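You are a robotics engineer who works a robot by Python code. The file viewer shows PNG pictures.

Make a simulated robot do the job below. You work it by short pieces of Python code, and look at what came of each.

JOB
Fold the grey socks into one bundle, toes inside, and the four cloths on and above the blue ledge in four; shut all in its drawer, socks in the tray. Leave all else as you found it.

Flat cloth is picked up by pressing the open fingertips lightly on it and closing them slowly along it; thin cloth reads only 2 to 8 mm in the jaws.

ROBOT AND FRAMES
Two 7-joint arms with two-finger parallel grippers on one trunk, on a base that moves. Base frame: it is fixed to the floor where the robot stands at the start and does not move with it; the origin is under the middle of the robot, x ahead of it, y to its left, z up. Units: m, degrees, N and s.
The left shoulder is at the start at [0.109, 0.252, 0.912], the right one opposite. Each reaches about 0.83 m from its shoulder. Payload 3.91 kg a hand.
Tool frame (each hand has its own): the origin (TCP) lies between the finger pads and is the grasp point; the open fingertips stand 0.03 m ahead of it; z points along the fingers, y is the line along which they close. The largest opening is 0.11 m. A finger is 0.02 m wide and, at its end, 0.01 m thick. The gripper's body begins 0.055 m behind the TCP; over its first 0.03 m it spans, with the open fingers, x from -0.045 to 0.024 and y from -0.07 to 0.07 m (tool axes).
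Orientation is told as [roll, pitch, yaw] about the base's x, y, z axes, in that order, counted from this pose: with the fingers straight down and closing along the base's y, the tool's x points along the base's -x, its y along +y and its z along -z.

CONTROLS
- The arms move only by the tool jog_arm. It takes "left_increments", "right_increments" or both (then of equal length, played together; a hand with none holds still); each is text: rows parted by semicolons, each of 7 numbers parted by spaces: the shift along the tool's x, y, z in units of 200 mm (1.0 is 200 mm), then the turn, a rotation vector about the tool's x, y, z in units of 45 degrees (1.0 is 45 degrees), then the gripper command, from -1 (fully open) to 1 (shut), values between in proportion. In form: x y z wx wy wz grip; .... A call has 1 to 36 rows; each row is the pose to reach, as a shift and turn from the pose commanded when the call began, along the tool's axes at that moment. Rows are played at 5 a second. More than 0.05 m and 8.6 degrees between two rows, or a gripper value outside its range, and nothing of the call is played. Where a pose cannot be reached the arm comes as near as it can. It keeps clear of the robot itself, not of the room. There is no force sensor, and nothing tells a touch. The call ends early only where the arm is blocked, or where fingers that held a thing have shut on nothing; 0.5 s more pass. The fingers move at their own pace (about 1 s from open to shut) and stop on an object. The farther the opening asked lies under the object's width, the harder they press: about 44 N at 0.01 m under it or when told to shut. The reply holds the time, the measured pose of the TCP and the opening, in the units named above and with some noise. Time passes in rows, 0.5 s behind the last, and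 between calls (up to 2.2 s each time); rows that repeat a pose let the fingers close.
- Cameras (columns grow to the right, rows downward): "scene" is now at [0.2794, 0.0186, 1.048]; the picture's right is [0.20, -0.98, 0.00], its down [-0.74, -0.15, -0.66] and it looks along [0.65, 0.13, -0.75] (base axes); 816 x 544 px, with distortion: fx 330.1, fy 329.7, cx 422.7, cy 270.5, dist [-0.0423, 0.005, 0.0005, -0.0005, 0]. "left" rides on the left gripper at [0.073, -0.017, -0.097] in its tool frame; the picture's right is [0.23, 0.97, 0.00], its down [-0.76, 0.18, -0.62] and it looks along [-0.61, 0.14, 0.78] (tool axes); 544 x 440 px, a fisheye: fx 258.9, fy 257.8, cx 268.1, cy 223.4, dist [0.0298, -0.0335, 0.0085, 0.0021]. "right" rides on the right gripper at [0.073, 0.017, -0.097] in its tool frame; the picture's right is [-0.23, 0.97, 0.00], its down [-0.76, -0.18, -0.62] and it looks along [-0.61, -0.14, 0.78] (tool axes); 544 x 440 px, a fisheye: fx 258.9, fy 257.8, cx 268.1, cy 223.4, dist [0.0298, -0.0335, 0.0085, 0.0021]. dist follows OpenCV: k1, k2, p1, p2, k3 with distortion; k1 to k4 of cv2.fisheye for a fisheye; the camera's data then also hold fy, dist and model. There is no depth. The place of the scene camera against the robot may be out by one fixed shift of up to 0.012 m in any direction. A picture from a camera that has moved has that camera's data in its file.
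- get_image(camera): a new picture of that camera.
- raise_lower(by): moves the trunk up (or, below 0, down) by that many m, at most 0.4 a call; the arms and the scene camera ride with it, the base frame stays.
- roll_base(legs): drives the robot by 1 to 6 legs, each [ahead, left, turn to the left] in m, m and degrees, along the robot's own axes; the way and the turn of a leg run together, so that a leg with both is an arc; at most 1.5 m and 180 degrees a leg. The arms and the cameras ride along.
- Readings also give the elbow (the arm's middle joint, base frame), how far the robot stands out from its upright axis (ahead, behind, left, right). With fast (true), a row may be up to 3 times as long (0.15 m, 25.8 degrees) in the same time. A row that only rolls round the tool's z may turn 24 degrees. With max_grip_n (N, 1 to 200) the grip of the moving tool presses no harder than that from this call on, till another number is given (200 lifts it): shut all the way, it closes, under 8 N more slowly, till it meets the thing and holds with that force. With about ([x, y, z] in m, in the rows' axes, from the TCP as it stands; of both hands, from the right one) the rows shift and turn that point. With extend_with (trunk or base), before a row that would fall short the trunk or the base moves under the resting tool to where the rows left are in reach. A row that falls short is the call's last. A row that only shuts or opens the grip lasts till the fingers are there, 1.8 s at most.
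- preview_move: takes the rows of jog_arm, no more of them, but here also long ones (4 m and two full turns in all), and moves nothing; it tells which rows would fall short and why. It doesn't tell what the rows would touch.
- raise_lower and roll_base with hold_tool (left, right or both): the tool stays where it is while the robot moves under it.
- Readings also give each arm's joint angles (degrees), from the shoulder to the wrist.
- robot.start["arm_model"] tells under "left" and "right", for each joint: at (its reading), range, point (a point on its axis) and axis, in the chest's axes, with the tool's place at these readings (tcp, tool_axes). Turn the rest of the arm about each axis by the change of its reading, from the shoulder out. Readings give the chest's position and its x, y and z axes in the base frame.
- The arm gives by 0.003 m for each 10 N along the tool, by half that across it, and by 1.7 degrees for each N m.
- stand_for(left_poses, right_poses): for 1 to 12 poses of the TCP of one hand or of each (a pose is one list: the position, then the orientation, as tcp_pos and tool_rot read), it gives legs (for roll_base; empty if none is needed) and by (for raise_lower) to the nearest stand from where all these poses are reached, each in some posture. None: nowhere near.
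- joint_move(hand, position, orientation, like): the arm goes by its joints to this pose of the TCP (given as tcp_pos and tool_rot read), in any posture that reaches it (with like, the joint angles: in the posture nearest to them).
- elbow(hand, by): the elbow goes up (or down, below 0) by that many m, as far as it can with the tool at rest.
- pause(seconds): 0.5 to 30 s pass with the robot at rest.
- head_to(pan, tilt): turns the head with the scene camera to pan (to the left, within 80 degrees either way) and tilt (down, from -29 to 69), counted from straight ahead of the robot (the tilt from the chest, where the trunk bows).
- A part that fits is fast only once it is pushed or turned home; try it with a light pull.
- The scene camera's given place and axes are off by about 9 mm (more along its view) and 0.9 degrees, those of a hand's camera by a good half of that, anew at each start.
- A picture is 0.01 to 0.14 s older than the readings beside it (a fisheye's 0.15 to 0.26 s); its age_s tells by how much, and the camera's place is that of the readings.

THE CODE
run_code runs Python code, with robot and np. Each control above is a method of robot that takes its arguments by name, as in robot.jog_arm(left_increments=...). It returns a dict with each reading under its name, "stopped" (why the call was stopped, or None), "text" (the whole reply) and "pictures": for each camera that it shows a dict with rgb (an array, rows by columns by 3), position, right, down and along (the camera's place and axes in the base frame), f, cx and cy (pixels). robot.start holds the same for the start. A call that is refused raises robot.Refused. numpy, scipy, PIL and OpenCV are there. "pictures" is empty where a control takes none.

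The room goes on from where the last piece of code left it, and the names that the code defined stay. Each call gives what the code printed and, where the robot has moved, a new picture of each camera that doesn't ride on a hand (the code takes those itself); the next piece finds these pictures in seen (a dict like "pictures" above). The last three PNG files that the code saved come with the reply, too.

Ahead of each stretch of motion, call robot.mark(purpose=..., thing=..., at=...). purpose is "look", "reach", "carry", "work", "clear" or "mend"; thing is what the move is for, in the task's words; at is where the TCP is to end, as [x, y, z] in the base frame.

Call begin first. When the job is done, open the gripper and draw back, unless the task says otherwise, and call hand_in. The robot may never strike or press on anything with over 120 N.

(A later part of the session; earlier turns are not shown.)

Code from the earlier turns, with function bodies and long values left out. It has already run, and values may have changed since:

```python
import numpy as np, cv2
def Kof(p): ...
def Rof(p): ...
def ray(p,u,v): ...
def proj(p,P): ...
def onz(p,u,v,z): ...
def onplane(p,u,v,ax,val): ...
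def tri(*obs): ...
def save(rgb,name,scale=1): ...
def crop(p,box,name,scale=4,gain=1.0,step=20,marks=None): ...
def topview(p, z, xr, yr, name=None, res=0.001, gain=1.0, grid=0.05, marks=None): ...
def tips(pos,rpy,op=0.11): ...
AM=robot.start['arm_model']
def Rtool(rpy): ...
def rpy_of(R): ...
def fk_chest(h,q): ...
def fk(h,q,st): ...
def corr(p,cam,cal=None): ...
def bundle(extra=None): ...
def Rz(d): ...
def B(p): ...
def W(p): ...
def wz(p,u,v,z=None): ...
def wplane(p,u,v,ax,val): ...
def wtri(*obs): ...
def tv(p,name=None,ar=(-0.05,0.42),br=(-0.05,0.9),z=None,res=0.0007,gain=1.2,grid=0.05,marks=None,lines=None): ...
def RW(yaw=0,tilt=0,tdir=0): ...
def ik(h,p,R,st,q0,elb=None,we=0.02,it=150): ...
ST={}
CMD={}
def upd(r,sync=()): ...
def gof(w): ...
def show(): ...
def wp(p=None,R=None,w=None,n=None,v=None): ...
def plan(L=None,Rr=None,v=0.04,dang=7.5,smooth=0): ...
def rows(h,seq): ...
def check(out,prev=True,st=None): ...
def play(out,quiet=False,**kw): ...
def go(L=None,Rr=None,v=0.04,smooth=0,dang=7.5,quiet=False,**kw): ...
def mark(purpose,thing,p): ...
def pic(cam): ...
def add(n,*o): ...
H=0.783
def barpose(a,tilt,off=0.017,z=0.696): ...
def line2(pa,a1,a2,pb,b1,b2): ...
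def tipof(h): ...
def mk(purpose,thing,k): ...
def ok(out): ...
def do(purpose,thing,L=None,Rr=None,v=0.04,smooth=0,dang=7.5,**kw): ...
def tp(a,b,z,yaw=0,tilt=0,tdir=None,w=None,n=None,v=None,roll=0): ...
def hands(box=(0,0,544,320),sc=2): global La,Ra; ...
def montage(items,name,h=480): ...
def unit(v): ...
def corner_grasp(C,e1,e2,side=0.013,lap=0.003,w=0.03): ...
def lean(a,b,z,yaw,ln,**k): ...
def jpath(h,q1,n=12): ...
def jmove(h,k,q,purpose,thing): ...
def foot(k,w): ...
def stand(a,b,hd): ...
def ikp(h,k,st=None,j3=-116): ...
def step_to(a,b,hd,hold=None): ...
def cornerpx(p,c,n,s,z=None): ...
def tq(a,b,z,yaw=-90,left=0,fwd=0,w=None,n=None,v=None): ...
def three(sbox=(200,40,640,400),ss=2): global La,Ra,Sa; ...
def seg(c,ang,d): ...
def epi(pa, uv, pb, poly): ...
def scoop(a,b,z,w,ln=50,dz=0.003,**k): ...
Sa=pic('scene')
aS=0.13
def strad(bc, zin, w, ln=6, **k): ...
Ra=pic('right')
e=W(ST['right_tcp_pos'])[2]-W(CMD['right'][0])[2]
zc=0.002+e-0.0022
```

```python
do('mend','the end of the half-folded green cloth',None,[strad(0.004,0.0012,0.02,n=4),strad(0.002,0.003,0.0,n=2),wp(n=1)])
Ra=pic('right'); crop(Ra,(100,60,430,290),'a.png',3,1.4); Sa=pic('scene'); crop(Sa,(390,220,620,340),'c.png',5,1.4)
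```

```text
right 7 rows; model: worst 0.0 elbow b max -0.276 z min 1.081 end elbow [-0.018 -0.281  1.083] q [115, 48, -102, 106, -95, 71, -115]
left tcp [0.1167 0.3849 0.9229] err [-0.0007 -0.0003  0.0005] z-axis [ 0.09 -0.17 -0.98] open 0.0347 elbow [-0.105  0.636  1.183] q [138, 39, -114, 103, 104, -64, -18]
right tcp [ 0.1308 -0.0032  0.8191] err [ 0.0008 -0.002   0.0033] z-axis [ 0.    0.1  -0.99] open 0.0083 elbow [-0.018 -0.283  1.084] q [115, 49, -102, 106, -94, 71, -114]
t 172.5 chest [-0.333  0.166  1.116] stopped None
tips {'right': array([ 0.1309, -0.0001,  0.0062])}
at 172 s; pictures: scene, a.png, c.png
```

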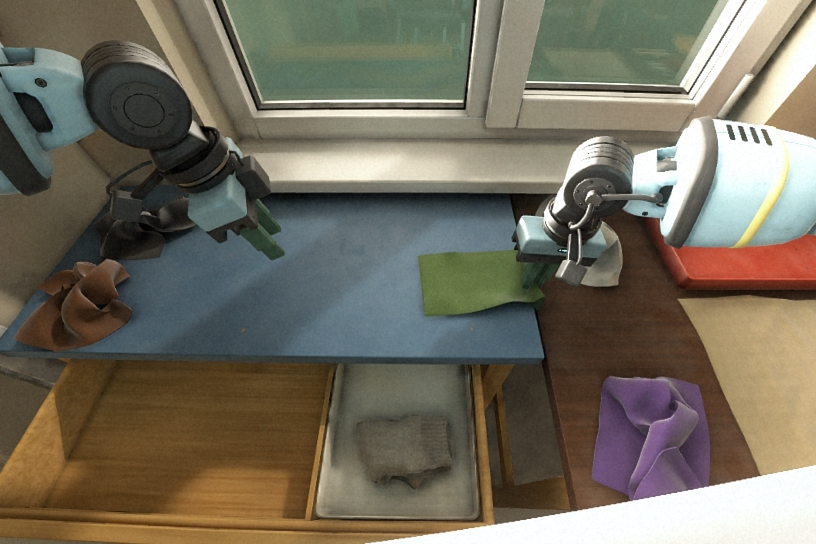

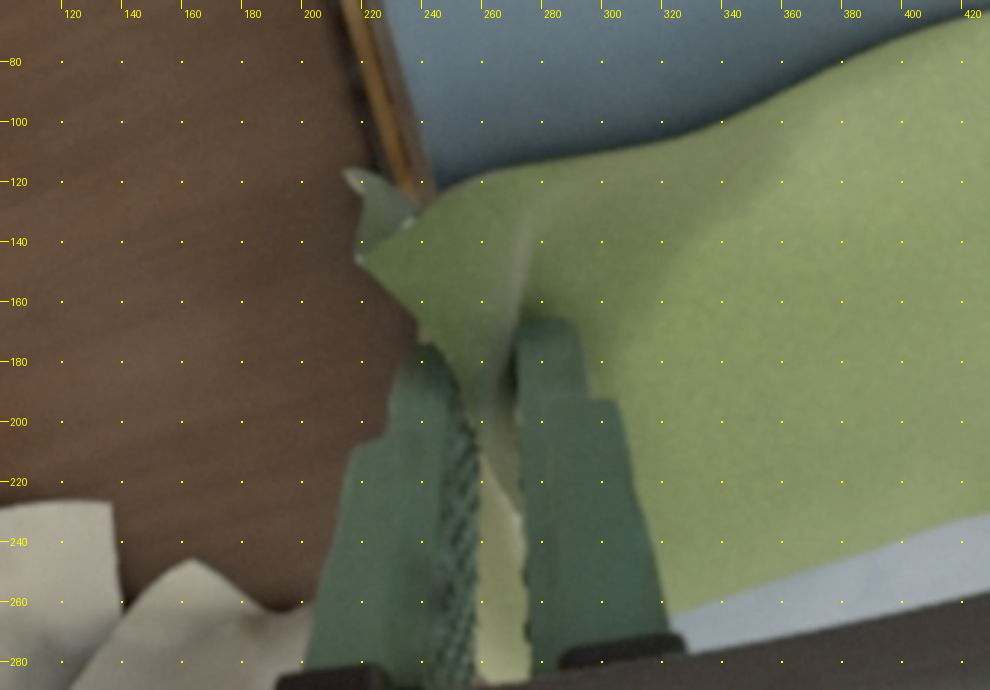

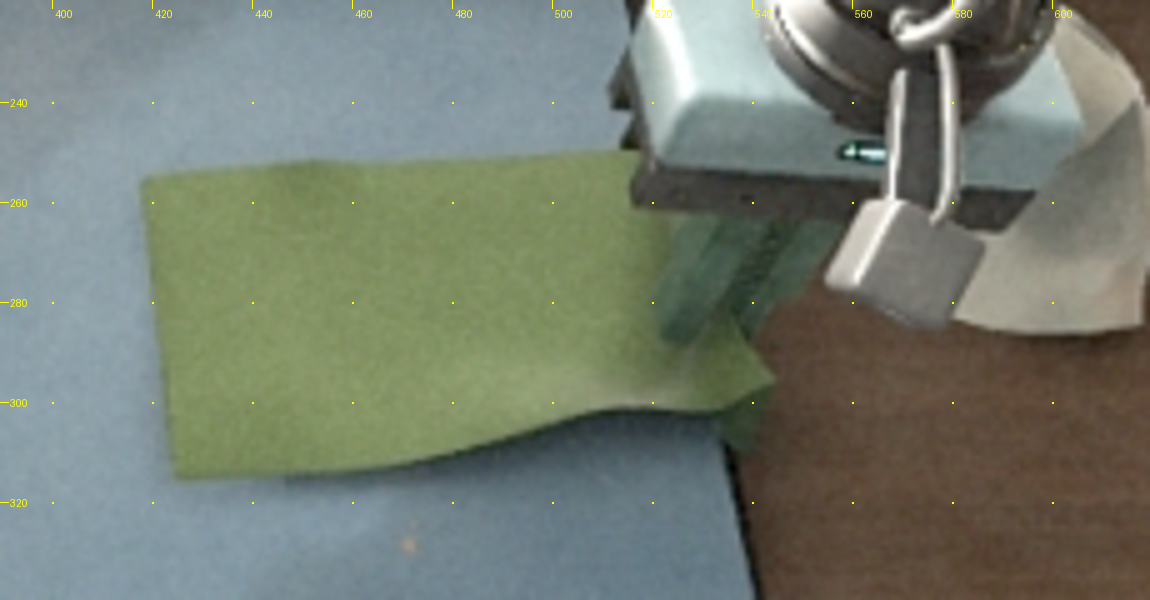

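```python
do('work','the green cloth',None,[tq(0.129,0.010,0.036,0,4),tq(0.125,0.055,0.056,0,-3),tq(0.123,0.095,0.04,-2,-10),tq(0.122,0.108,0.02,-3,-12)],v=0.015,smooth=1)
Ra=pic('right'); crop(Ra,(100,40,460,290),'a.png',3,1.4); Sa=pic('scene'); crop(Sa,(390,220,560,340),'c.png',6,1.4); La=pic('left'); crop(La,(0,0,544,320),'b.png',2,1.3,step=40)
```

```text
right 13 rows; model: worst 0.0 elbow b max -0.134 z min 1.087 end elbow [ 0.044 -0.134  1.098] q [119, 21, -105, 94, -93, 87, -96]
left tcp [0.1171 0.3854 0.9228] err [-0.0003  0.0002  0.0004] z-axis [ 0.09 -0.17 -0.98] open 0.0347 elbow [-0.105  0.636  1.183] q [138, 39, -115, 103, 104, -64, -18]
right tcp [0.121  0.1144 0.8326] err [-0.001   0.0001  0.0003] z-axis [ 0.01 -0.21 -0.98] open 0.0046 elbow [ 0.044 -0.135  1.098] q [119, 21, -105, 95, -94, 87, -96]
t 175.3 chest [-0.333  0.166  1.116] stopped None
tips {'right': array([0.1212, 0.1082, 0.0201])}
at 175 s; pictures: scene, a.png, c.png, b.png
```

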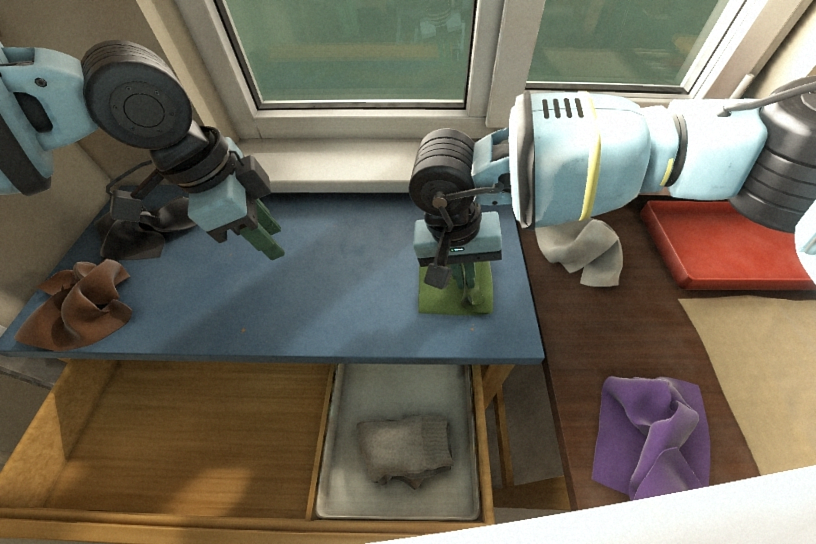

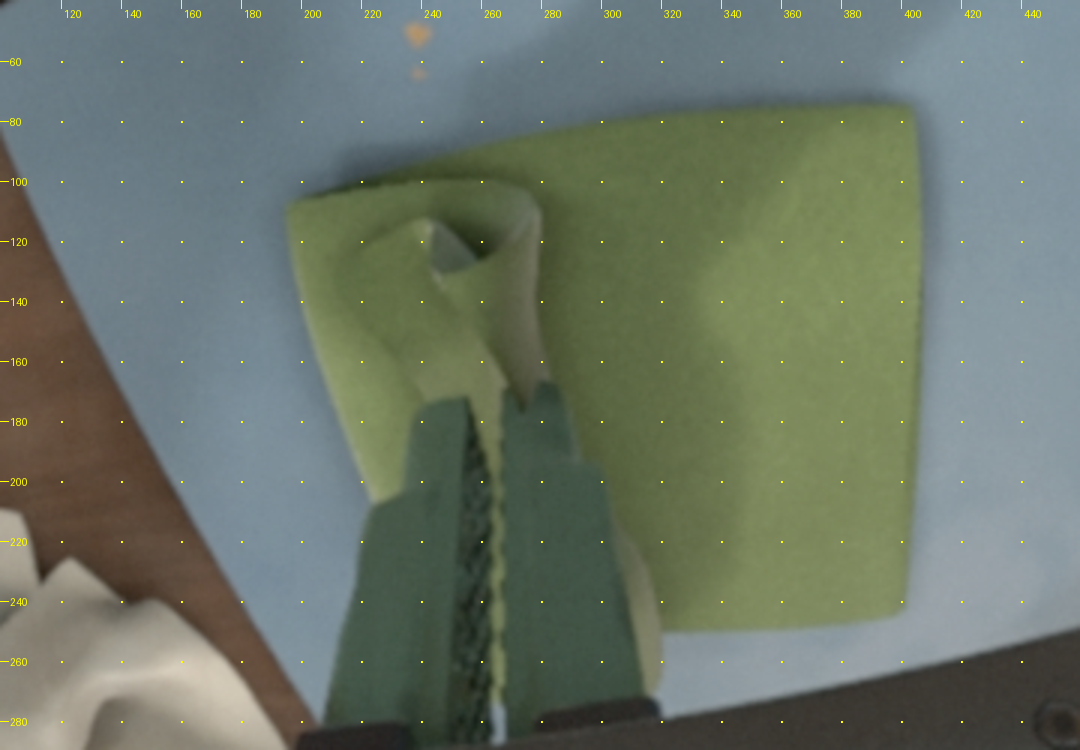

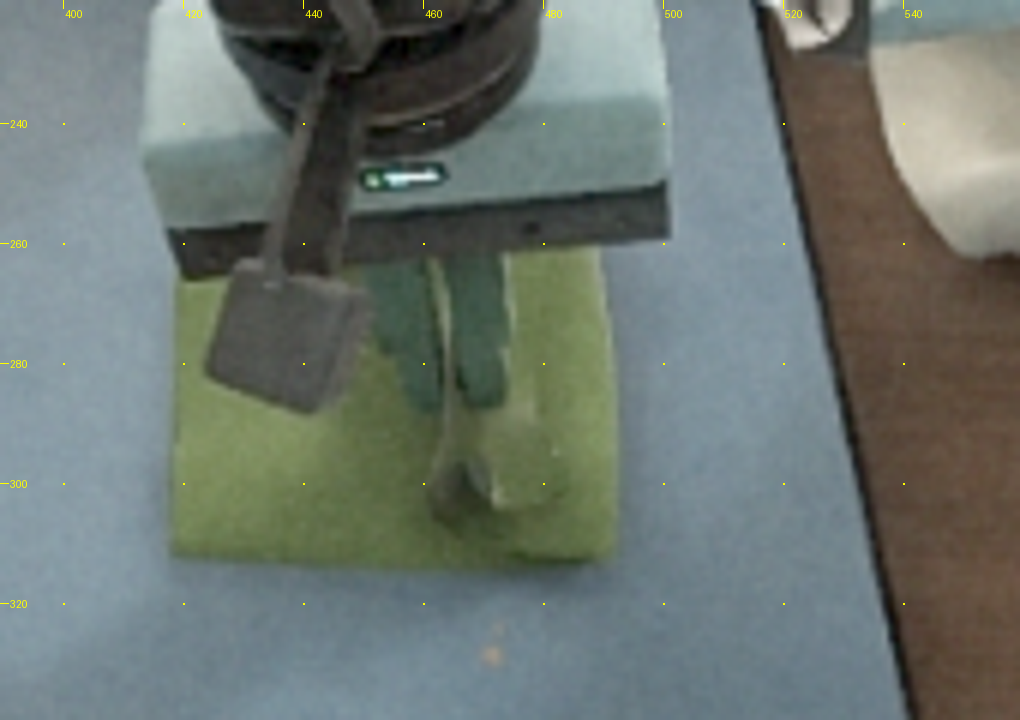

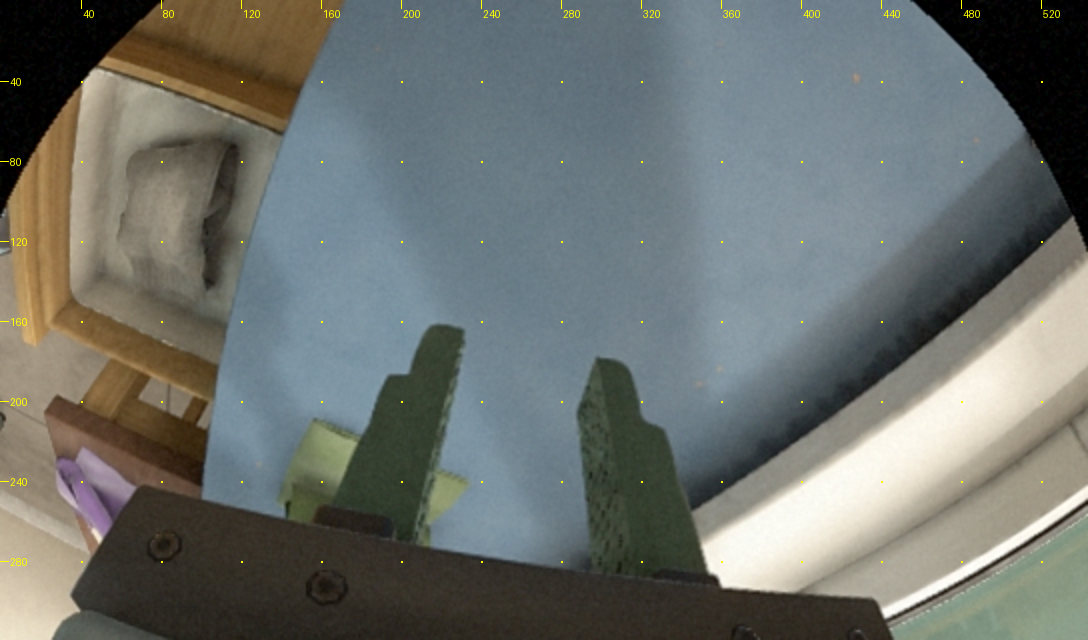

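```python
def outer(a,b,z,w,ln,yaw=-2,**k):  # place the right-hand finger's pad corner at (a,b,z)
    y=np.array([0,np.cos(np.radians(ln)),np.sin(np.radians(ln))]); c=np.array([a,b,z])+y*w/2
    return tq(*c,yaw,ln,0,w=w,**k)
do('work','the green cloth',None,[outer(0.122,0.106,0.017,0.02,0,n=2),outer(0.122,0.107,0.015,0.05,10,n=2),outer(0.123,0.145,0.014,0.06,12,v=0.01)])
Ra=pic('right'); crop(Ra,(100,40,460,290),'a.png',3,1.4); Sa=pic('scene'); crop(Sa,(390,220,560,340),'c.png',6,1.4)
```

```text
right 9 rows; model: worst 0.0 elbow b max -0.154 z min 1.071 end elbow [ 0.037 -0.163  1.071] q [114, 26, -97, 97, -94, 69, -99]
left tcp [0.1172 0.3853 0.9227] err [-0.0003  0.0001  0.0003] z-axis [ 0.09 -0.17 -0.98] open 0.0347 elbow [-0.105  0.636  1.183] q [138, 39, -114, 103, 104, -64, -18]
right tcp [0.1221 0.1686 0.8317] err [-0.0009  0.0005 -0.0009] z-axis [-0.    0.2  -0.98] open 0.0597 elbow [ 0.037 -0.161  1.072] q [114, 26, -98, 97, -94, 69, -100]
t 177.6 chest [-0.333  0.166  1.116] stopped None
tips {'right': array([0.1219, 0.1747, 0.0192])}
at 178 s; pictures: scene, a.png, c.png
```

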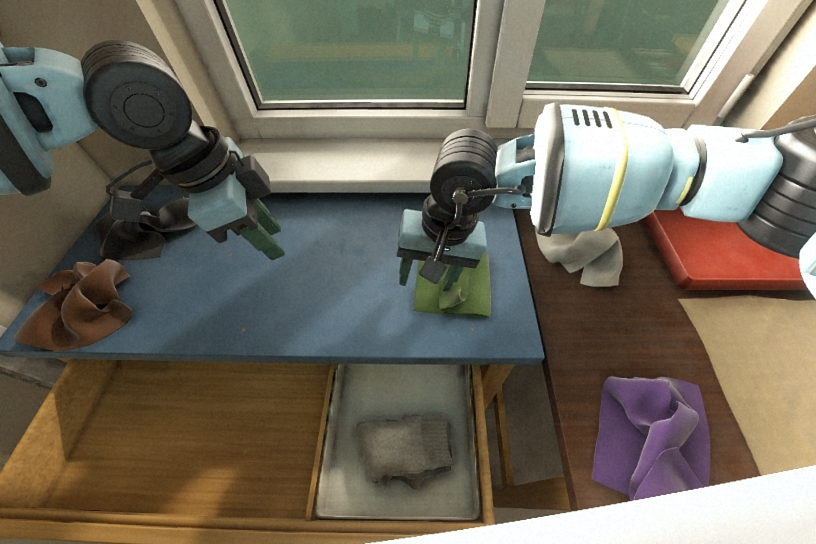

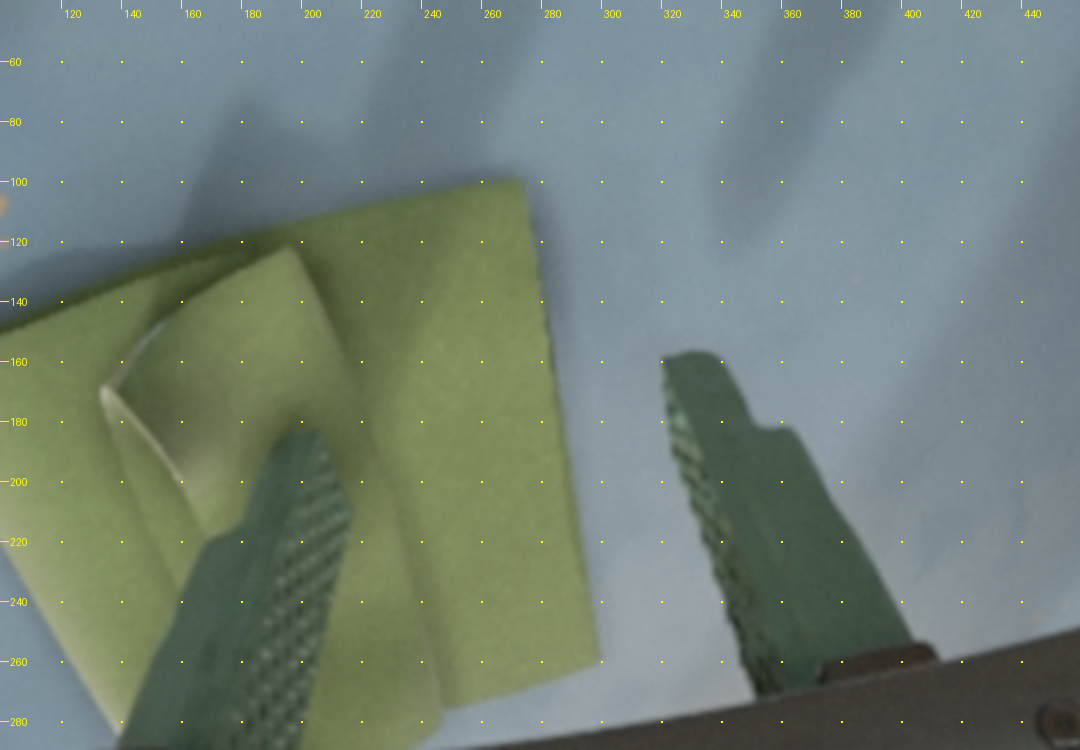

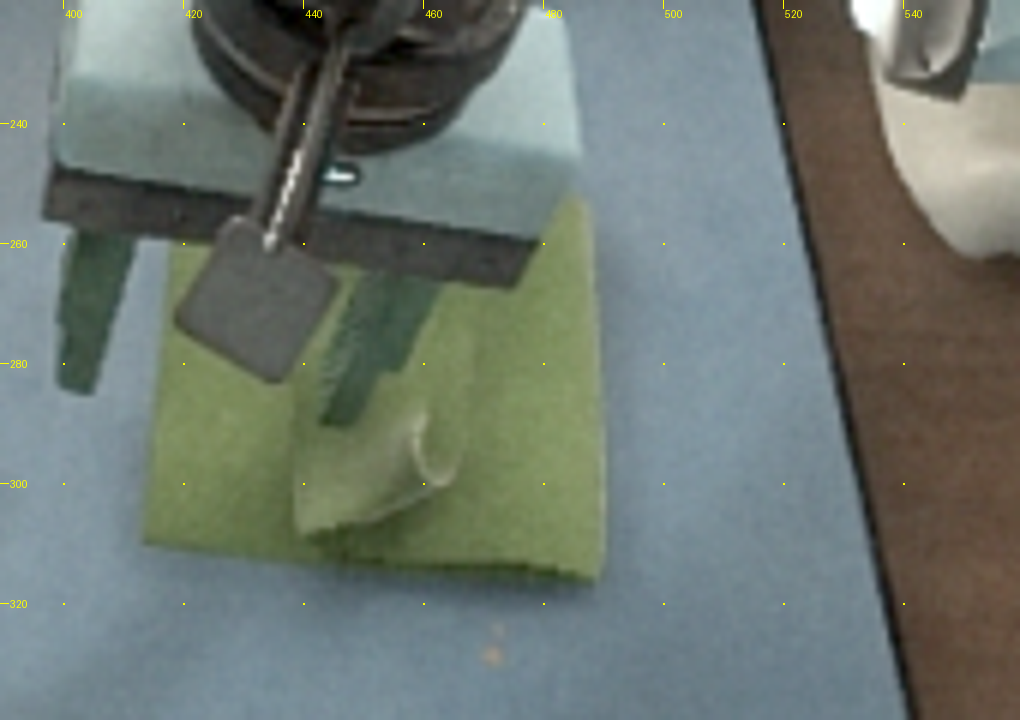

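```python
do('reach','the folded green cloth',
   [tq(0.12,0.38,0.11,-55,-10,3,n=2),tq(0.125,0.33,0.11,-35,-5,0),tq(0.13,0.17,0.085,-3,0,0,w=0.04)],
   [tq(0.125,0.19,0.05,-2,12),tq(0.12,0.06,0.10,-10,12),tq(0.12,-0.09,0.16,-40,20,w=0.04)],smooth=1)
La=pic('left'); Sa=pic('scene'); tv(La,'a.png',ar=(0.04,0.24),br=(0.02,0.24),res=0.00025,grid=0.02,z=H+0.004); crop(La,(0,0,544,320),'b.png',2,1.3,step=40)
```

```text
left 12 rows; model: worst 0.0 elbow b max 0.634 z min 1.184 end elbow [-0.023  0.417  1.193] q [137, -2, -118, 77, 115, -68, 61]
right 12 rows; model: worst 0.0 elbow b max -0.155 z min 1.077 end elbow [-0.112 -0.367  1.121] q [125, 71, -89, 110, -72, 80, -94]
left tcp [0.1292 0.1698 0.8977] err [-0.0008 -0.0002 -0.0003] z-axis [-0.  0. -1.] open 0.0406 elbow [-0.023  0.417  1.191] q [136, -2, -117, 78, 115, -68, 61]
right tcp [ 0.1203 -0.1     0.9705] err [ 0.0003  0.0003 -0.0007] z-axis [ 0.    0.34 -0.94] open 0.0406 elbow [-0.112 -0.366  1.118] q [124, 70, -88, 110, -73, 81, -94]
t 181.5 chest [-0.333  0.166  1.116] stopped None
tips {'left': array([0.1292, 0.1699, 0.0847]), 'right': array([ 0.1203, -0.0898,  0.1575])}
at 182 s; pictures: scene, a.png, b.png
```

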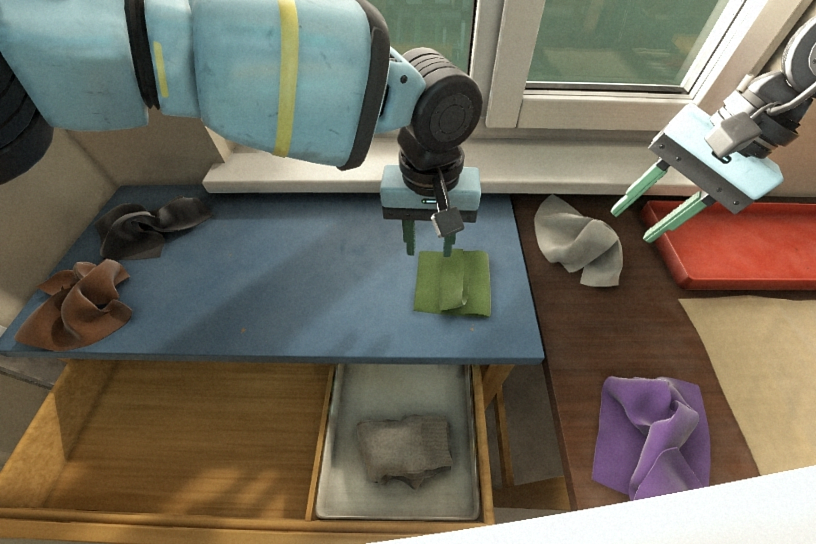

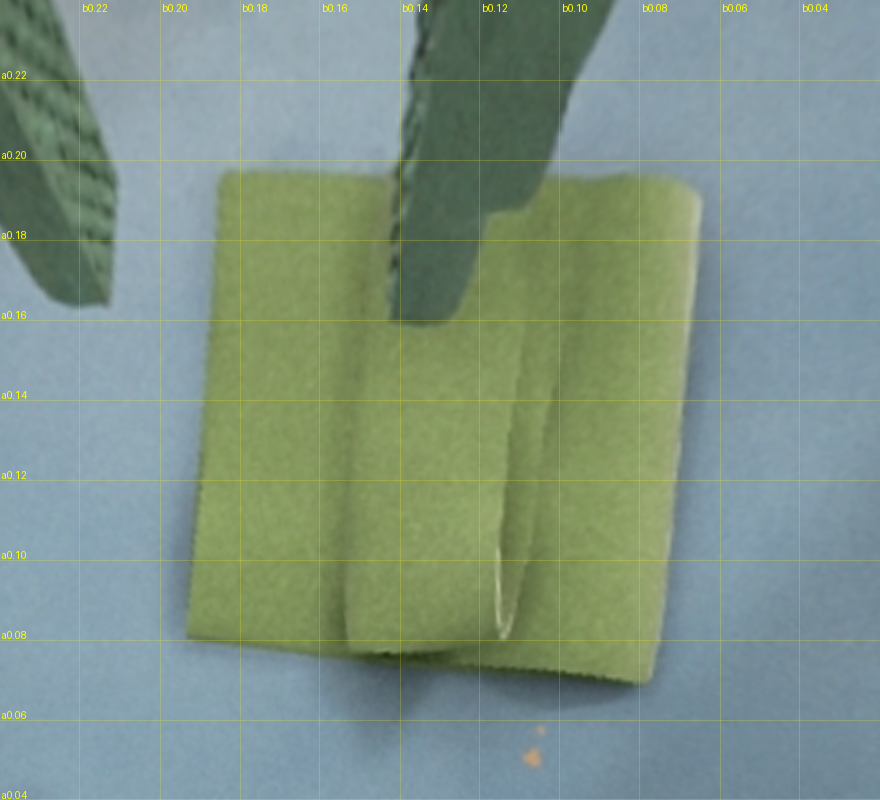

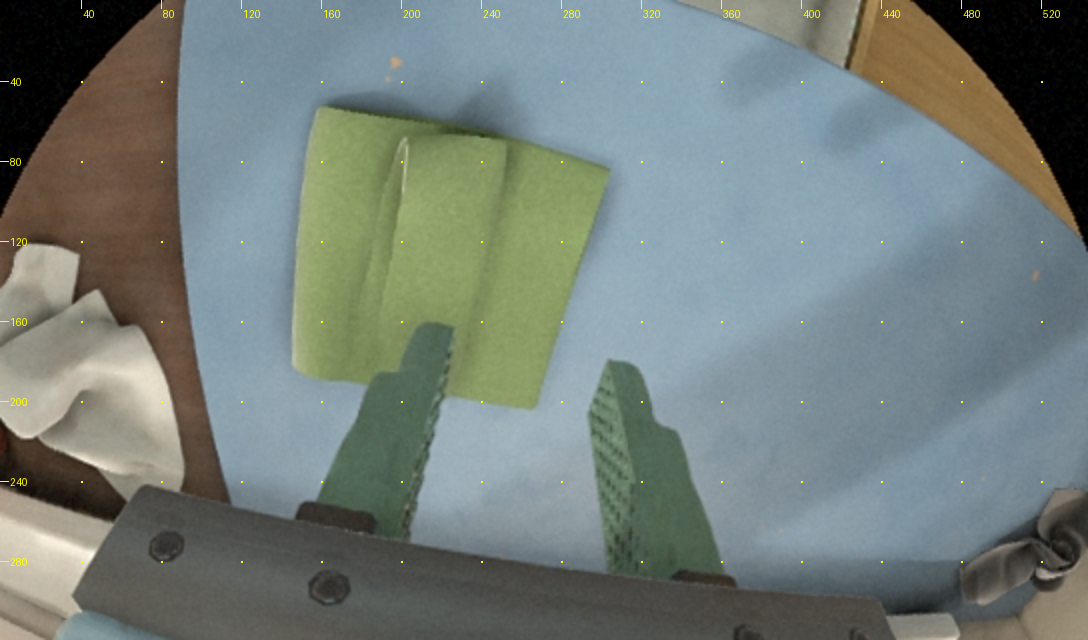

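```python
import inspect
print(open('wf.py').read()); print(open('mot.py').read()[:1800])
show()
La=pic('left'); Sa=pic('scene')
crop(La,(0,0,544,440),'a.png',2,1.2,step=40); crop(Sa,(0,0,816,544),'b.png',2,1.2,step=40)
tv(La,'c.png',ar=(0.0,0.28),br=(-0.02,0.28),z=H+0.004,res=0.0003,grid=0.02)
```

```text
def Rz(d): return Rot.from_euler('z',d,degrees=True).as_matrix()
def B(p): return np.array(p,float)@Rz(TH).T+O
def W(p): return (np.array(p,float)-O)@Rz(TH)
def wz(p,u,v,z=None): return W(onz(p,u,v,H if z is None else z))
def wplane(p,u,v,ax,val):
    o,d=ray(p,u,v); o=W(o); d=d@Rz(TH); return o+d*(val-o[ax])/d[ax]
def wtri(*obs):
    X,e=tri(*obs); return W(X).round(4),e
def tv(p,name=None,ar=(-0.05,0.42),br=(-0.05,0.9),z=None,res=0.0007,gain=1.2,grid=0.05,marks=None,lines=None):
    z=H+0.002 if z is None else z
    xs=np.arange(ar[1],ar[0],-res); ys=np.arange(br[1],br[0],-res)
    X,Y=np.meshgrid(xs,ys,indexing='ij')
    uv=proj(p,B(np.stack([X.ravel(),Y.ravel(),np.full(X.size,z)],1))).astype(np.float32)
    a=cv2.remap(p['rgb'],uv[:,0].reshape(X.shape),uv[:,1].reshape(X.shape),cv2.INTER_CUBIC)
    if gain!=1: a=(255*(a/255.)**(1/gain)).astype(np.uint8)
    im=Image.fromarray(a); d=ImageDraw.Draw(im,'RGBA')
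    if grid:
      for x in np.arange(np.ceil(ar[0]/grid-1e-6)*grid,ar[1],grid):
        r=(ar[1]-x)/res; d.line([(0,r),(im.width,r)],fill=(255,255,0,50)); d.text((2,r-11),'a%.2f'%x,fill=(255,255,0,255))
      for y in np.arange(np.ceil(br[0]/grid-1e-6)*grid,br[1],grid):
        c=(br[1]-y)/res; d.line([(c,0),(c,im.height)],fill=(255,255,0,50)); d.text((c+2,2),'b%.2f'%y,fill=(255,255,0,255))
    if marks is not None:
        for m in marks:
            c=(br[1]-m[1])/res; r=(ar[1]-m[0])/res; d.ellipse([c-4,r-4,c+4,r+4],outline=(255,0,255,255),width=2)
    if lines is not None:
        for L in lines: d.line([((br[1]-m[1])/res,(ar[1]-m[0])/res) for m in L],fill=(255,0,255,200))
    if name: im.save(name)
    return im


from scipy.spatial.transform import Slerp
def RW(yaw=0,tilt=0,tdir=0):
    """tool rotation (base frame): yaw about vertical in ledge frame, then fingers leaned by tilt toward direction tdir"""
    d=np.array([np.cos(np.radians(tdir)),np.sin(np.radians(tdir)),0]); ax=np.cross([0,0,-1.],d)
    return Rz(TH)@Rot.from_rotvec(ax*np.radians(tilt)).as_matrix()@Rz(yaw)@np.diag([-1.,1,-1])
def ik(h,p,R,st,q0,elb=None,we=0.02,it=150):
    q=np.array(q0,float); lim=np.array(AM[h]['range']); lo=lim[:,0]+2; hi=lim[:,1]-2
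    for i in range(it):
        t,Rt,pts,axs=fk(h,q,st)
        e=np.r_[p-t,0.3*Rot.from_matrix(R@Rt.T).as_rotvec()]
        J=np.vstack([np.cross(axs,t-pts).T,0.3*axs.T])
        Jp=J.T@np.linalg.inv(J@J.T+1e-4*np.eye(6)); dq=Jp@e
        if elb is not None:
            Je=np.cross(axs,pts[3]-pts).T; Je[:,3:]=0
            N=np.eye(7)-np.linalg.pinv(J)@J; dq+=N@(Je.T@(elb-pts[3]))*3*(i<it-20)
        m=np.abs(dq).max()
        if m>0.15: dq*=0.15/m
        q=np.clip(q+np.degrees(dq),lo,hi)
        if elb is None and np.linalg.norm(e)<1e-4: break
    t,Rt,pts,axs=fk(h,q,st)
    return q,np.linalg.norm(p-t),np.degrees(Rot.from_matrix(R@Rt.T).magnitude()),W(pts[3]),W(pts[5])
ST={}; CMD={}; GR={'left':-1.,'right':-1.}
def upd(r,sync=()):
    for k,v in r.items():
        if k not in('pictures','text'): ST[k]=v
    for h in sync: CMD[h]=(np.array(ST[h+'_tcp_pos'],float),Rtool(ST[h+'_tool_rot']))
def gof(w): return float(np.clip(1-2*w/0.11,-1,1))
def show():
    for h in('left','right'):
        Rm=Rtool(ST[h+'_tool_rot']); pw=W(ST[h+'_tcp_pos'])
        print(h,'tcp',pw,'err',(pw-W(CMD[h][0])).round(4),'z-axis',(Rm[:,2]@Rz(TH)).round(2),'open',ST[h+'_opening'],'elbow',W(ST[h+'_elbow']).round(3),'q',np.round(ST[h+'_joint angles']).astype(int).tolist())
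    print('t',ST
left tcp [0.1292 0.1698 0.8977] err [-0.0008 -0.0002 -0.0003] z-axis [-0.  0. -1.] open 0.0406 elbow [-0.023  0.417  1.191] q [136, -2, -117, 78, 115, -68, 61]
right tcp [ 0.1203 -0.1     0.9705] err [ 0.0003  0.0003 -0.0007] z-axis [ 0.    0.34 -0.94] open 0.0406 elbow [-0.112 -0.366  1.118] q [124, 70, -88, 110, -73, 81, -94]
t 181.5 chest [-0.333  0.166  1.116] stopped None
at 182 s; pictures: a.png, b.png, c.png
```

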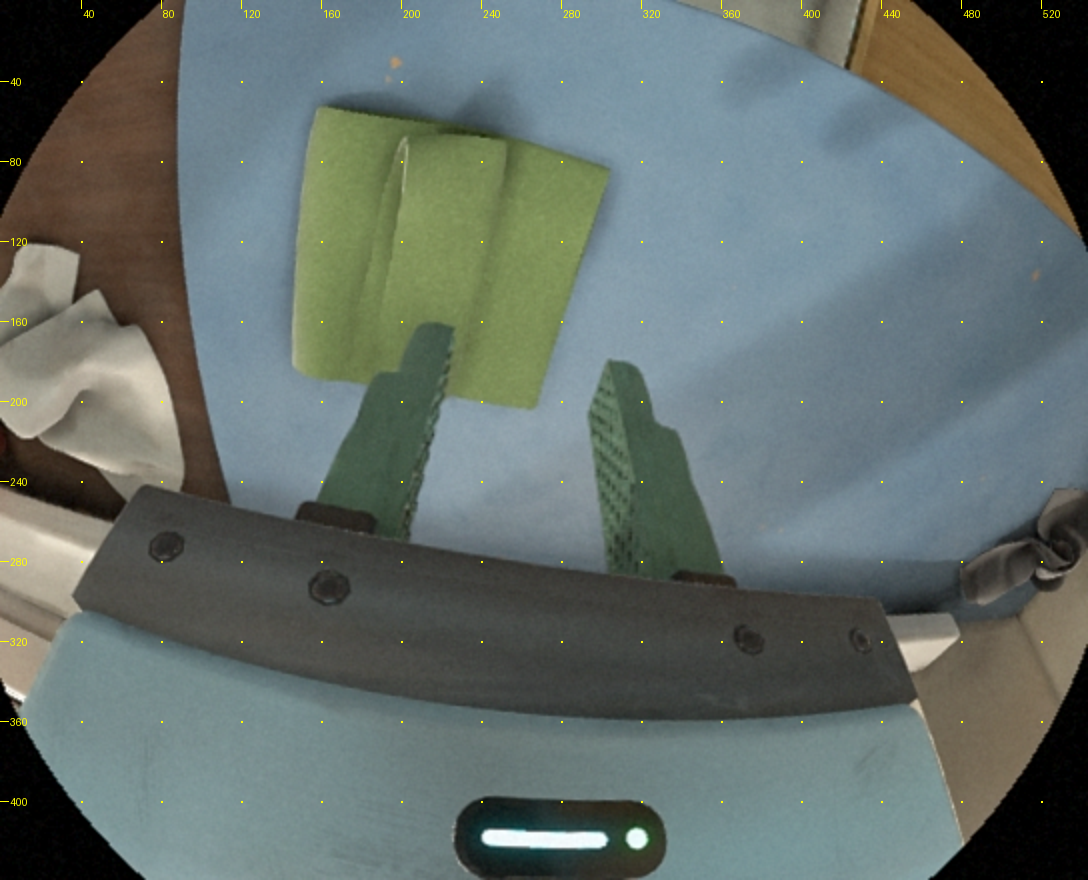

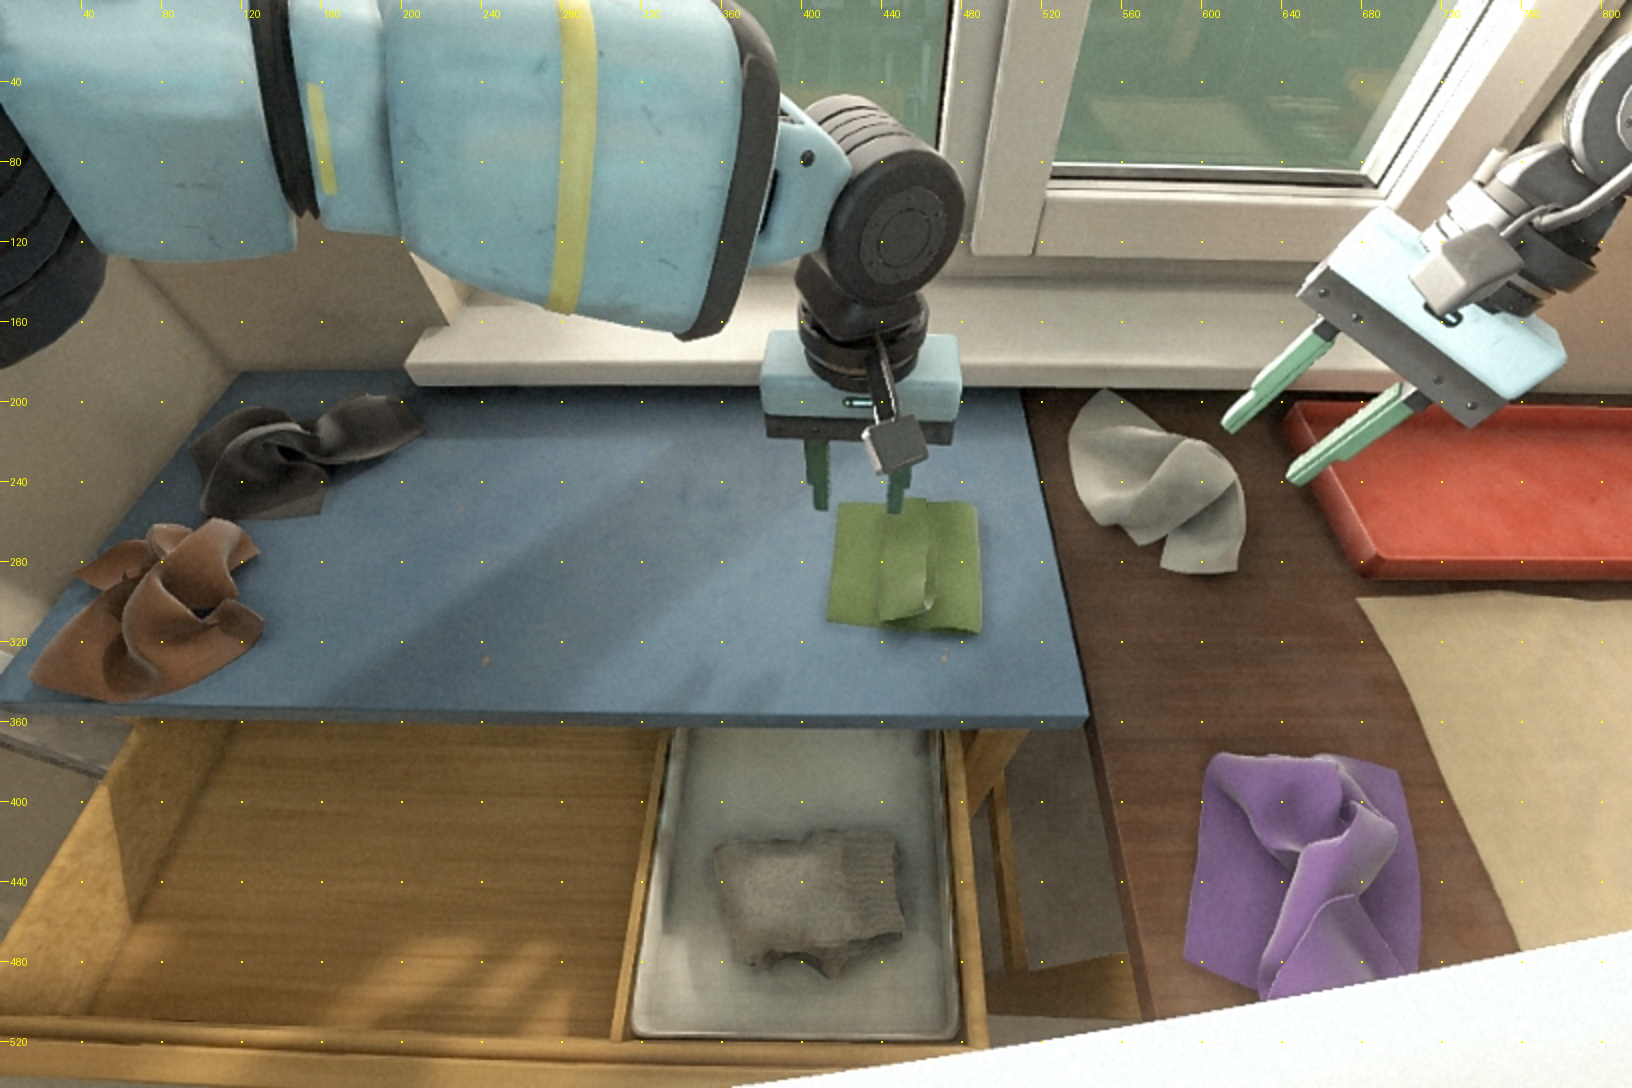

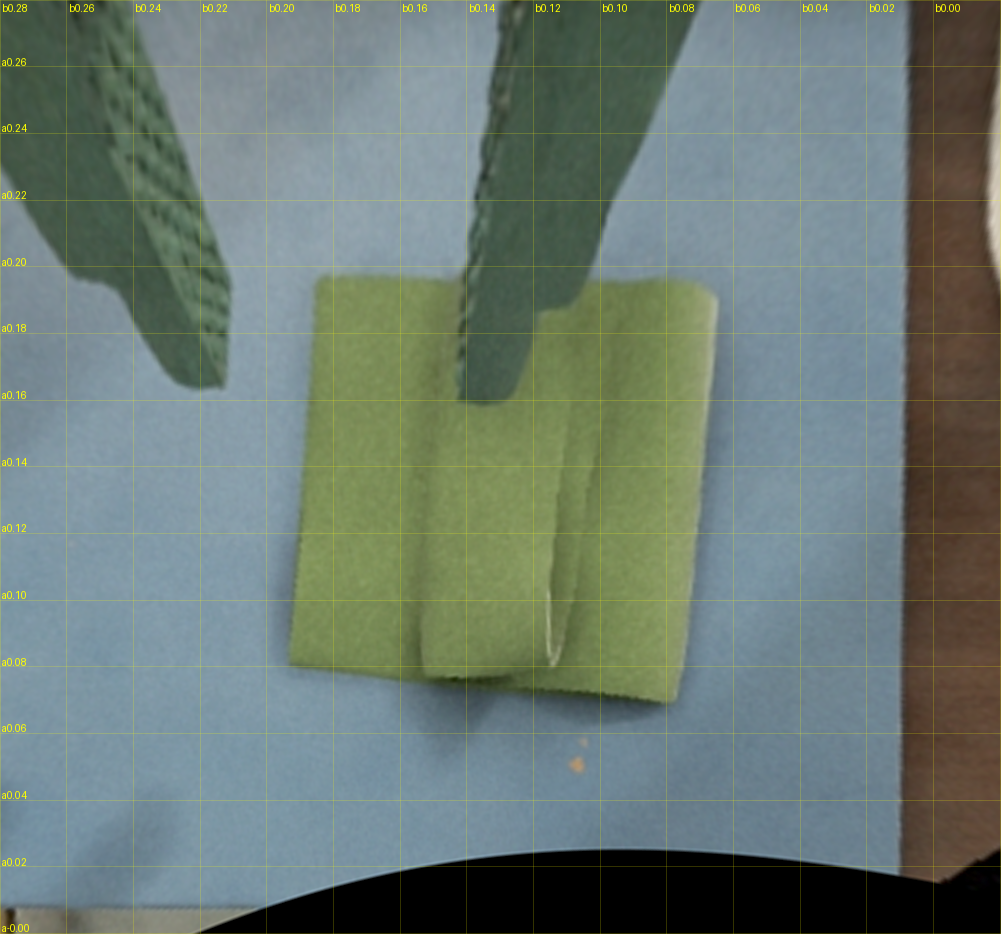

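```python
yw=-5.6; e=np.array([-np.sin(np.radians(yw)),np.cos(np.radians(yw))]); c0=np.array([0.132,0.071])
def gc(s,z,w,ln=3,**k):
    c=c0+e*s; return tp(c[0],c[1],z-0.008*0,yw,ln,yw+90,w=w,**k)
for b_ in (0.70,0.66,0.62):
    print(b_,ikp('left',tq(-0.10,b_,-0.02,0,25,0)))
do('reach','green cloth',[gc(0.012,0.04,0.028),gc(0.007,0.012,0.028,v=0.03),gc(0.007,-0.0025,0.028,v=0.008)],smooth=1)
La=pic('left'); crop(La,(120,60,400,300),'a.png',4,1.2,step=20)
```

```text
0.7 ([116, 87, -116, 127, 52, -83, 42], np.float64(0.0), array([-0.341,  0.752,  1.09 ]))
0.66 ([115, 82, -116, 131, 52, -87, 50], np.float64(0.0), array([-0.314,  0.75 ,  1.088]))
0.62 ([114, 76, -116, 134, 52, -90, 58], np.float64(0.0), array([-0.282,  0.745,  1.083]))
left 6 rows; model: worst 0.0033 elbow b max 0.385 z min 1.1 end elbow [-0.029  0.311  1.1  ] q [121, -21, -118, 52, 108, -72, 57]
left hand would fall short: row 4, 5, 6 (row 4: the arm would meet the robot's body; short by 0.015 m and 0.0 degrees; the last pose is in reach with the trunk moved by -0.05 m; with extend_with the robot looks for a place from which the rows are in reach)
Traceback (most recent call last):
  File "code85", line 6, in <module>
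    do('reach','green cloth',[gc(0.012,0.04,0.028),gc(0.007,0.012,0.028,v=0.03),gc(0.007,-0.0025,0.028,v=0.008)],smooth=1)
    ~~^^^^^^^^^^^^^^^^^^^^^^^^^^^^^^^^^^^^^^^^^^^^^^^^^^^^^^^^^^^^^^^^^^^^^^^^^^^^^^^^^^^^^^^^^^^^^^^^^^^^^^^^^^^^^^^^^^^^
RuntimeError: not in reach
at 182 s; pictures: scene
```

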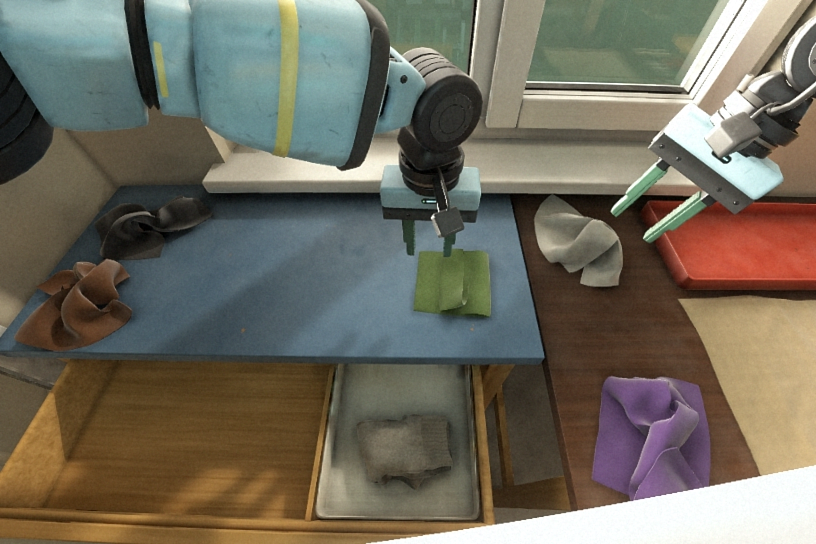

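```python
mk('reach','green cloth',gc(0.007,-0.0025,0.028))
r=robot.raise_lower(by=-0.05); upd(r,sync=('left','right')); show()
do('reach','green cloth',[gc(0.010,0.026,0.028,v=0.035),gc(0.007,0.010,0.028,v=0.03),gc(0.007,-0.0025,0.028,v=0.007)],smooth=0)
La=pic('left'); crop(La,(120,60,400,300),'a.png',4,1.2,step=20)
```

```text
left tcp [0.1296 0.1707 0.8492] err [0. 0. 0.] z-axis [ 0. -0. -1.] open 0.0406 elbow [-0.01   0.443  1.   ] q [111, 2, -78, 80, 77, -99, 65]
right tcp [ 0.1197 -0.101   0.9217] err [0. 0. 0.] z-axis [ 0.    0.34 -0.94] open 0.0406 elbow [-0.1   -0.358  1.001] q [93, 66, -46, 112, -81, 94, -90]
t 182.7 chest [-0.325  0.167  1.069] stopped None
left 6 rows; model: worst 0.0 elbow b max 0.41 z min 0.997 end elbow [-0.021  0.335  0.997] q [110, -16, -83, 57, 73, -95, 60]
left hand would fall short: row 4, 5, 6 (row 4: the arm would meet the robot's body; short by 0.013 m and 0.0 degrees; no clear posture reaches the last pose from here; it does with the base 0.1 m ahead and 0.0 to the left; it does with the tool turned by [-15.0, -1.0, 0.0] degrees about the base axes; with extend_with the robot looks for a place from which the rows are in reach)
Traceback (most recent call last):
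  File "code86", line 3, in <module>
    do('reach','green cloth',[gc(0.010,0.026,0.028,v=0.035),gc(0.007,0.010,0.028,v=0.03),gc(0.007,-0.0025,0.028,v=0.007)],smooth=0)
    ~~^^^^^^^^^^^^^^^^^^^^^^^^^^^^^^^^^^^^^^^^^^^^^^^^^^^^^^^^^^^^^^^^^^^^^^^^^^^^^^^^^^^^^^^^^^^^^^^^^^^^^^^^^^^^^^^^^^^^^^^^^^^^^
RuntimeError: not in reach
at 183 s; pictures: scene
```

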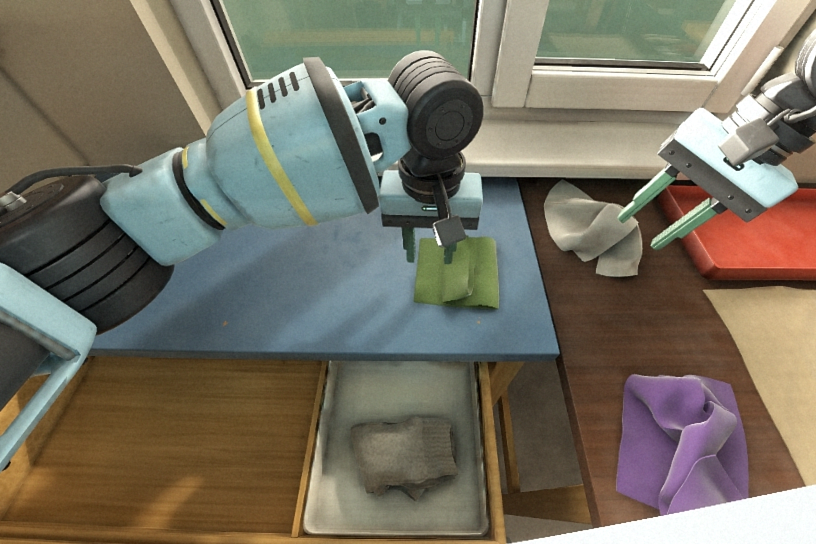

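```python
def pose6(k): return [float(x) for x in np.r_[k['p'],rpy_of(k['R'])]]
print(robot.stand_for(left_poses=[pose6(gc(0.007,-0.0025,0.028))])['text'])
print({k:v for k,v in ST.items() if 'joint' not in k})
for hd in (6.8,3,0,-3):
    st=stand(-0.384,0.1625,hd)
    print(hd,ikp('left',gc(0.007,-0.0025,0.028),st,j3=-100),ikp('left',tq(-0.10,0.70,-0.02,0,25,0),st),ikp('left',tq(-0.10,0.60,-0.11,0,25,0),st),ikp('left',tq(0.08,0.67,0,0,0,0),st))
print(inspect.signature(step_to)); print(AM['left']['range'])
```

```text
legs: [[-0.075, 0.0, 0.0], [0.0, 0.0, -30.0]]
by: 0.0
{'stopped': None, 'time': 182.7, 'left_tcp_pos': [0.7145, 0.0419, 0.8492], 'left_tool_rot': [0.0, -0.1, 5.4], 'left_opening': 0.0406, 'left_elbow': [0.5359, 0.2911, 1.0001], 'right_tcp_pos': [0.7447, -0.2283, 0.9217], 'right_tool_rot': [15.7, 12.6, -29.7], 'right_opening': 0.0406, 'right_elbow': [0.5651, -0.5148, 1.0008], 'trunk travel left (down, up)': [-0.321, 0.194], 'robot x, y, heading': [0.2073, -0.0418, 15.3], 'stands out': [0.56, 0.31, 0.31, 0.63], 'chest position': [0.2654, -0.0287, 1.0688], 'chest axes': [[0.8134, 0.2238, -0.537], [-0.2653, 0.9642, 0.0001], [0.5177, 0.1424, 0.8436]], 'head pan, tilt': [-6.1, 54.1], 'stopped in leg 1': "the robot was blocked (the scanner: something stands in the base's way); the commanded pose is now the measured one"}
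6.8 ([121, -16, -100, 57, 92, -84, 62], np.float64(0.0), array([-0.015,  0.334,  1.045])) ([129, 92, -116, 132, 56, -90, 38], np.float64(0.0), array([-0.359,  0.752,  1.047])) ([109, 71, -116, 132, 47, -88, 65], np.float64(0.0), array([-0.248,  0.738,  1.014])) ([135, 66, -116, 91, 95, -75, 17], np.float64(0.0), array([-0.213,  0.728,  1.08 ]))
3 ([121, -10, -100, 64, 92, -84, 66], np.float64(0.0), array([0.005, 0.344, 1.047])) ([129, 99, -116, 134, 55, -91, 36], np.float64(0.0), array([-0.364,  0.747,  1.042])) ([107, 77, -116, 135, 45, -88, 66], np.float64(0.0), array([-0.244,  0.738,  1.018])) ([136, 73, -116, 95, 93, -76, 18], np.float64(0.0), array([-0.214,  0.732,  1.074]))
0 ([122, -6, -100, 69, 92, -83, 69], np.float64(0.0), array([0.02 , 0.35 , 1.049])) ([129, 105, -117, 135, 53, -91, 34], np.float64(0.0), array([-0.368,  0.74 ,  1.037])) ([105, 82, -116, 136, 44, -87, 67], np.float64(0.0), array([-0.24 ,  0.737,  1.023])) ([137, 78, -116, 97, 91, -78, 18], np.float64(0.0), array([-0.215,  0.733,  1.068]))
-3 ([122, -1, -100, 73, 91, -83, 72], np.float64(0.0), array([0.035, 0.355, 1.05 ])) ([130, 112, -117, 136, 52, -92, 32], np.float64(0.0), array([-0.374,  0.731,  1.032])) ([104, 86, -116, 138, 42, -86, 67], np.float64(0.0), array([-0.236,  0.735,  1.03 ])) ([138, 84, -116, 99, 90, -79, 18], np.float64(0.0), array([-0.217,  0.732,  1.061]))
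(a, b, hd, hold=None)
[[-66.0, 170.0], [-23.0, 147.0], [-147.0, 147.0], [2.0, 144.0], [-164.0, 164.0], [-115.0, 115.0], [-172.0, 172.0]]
at 183 s; pictures: scene
```

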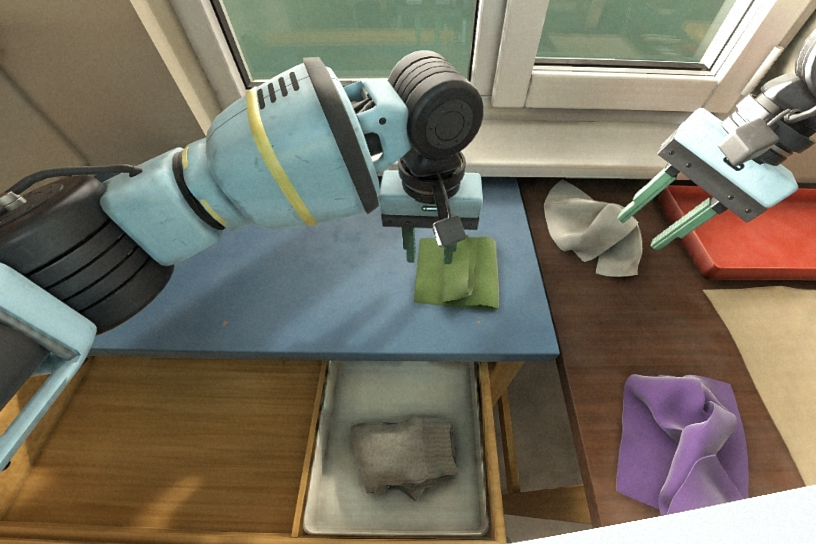

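```python
mk('reach','green cloth',gc(0.007,-0.0025,0.028))
r=robot.roll_base(legs=[[0,0,-6]]); upd(r,sync=('left','right')); show(); print(ST['robot x, y, heading'],W([*ST['robot x, y, heading'][:2],0]))
La=pic('left'); tv(La,'c.png',ar=(0.0,0.28),br=(-0.02,0.28),z=H+0.004,res=0.0003,grid=0.02)
print(ok(plan([gc(0.009,0.024,0.028,v=0.035),gc(0.007,0.010,0.028,v=0.03),gc(0.007,-0.0025,0.028,v=0.007)])))
```

```text
left tcp [0.1281 0.1164 0.8486] err [0. 0. 0.] z-axis [ 0.  0. -1.] open 0.0406 elbow [0.018 0.402 1.   ] q [111, 2, -79, 80, 77, -98, 65]
right tcp [ 0.0898 -0.1526  0.9211] err [0. 0. 0.] z-axis [ 0.04  0.34 -0.94] open 0.0406 elbow [-0.157 -0.385  1.001] q [93, 66, -46, 112, -81, 94, -90]
t 183.8 chest [-0.324  0.161  1.069] stopped None
[0.2095, -0.0475, 9.3] [-0.3831  0.1565  0.    ]
left 5 rows; model: worst 0.0 elbow b max 0.378 z min 0.99 end elbow [0.01 0.35 0.99] q [110, -7, -82, 68, 74, -96, 66]
True
at 184 s; pictures: scene, c.png
```

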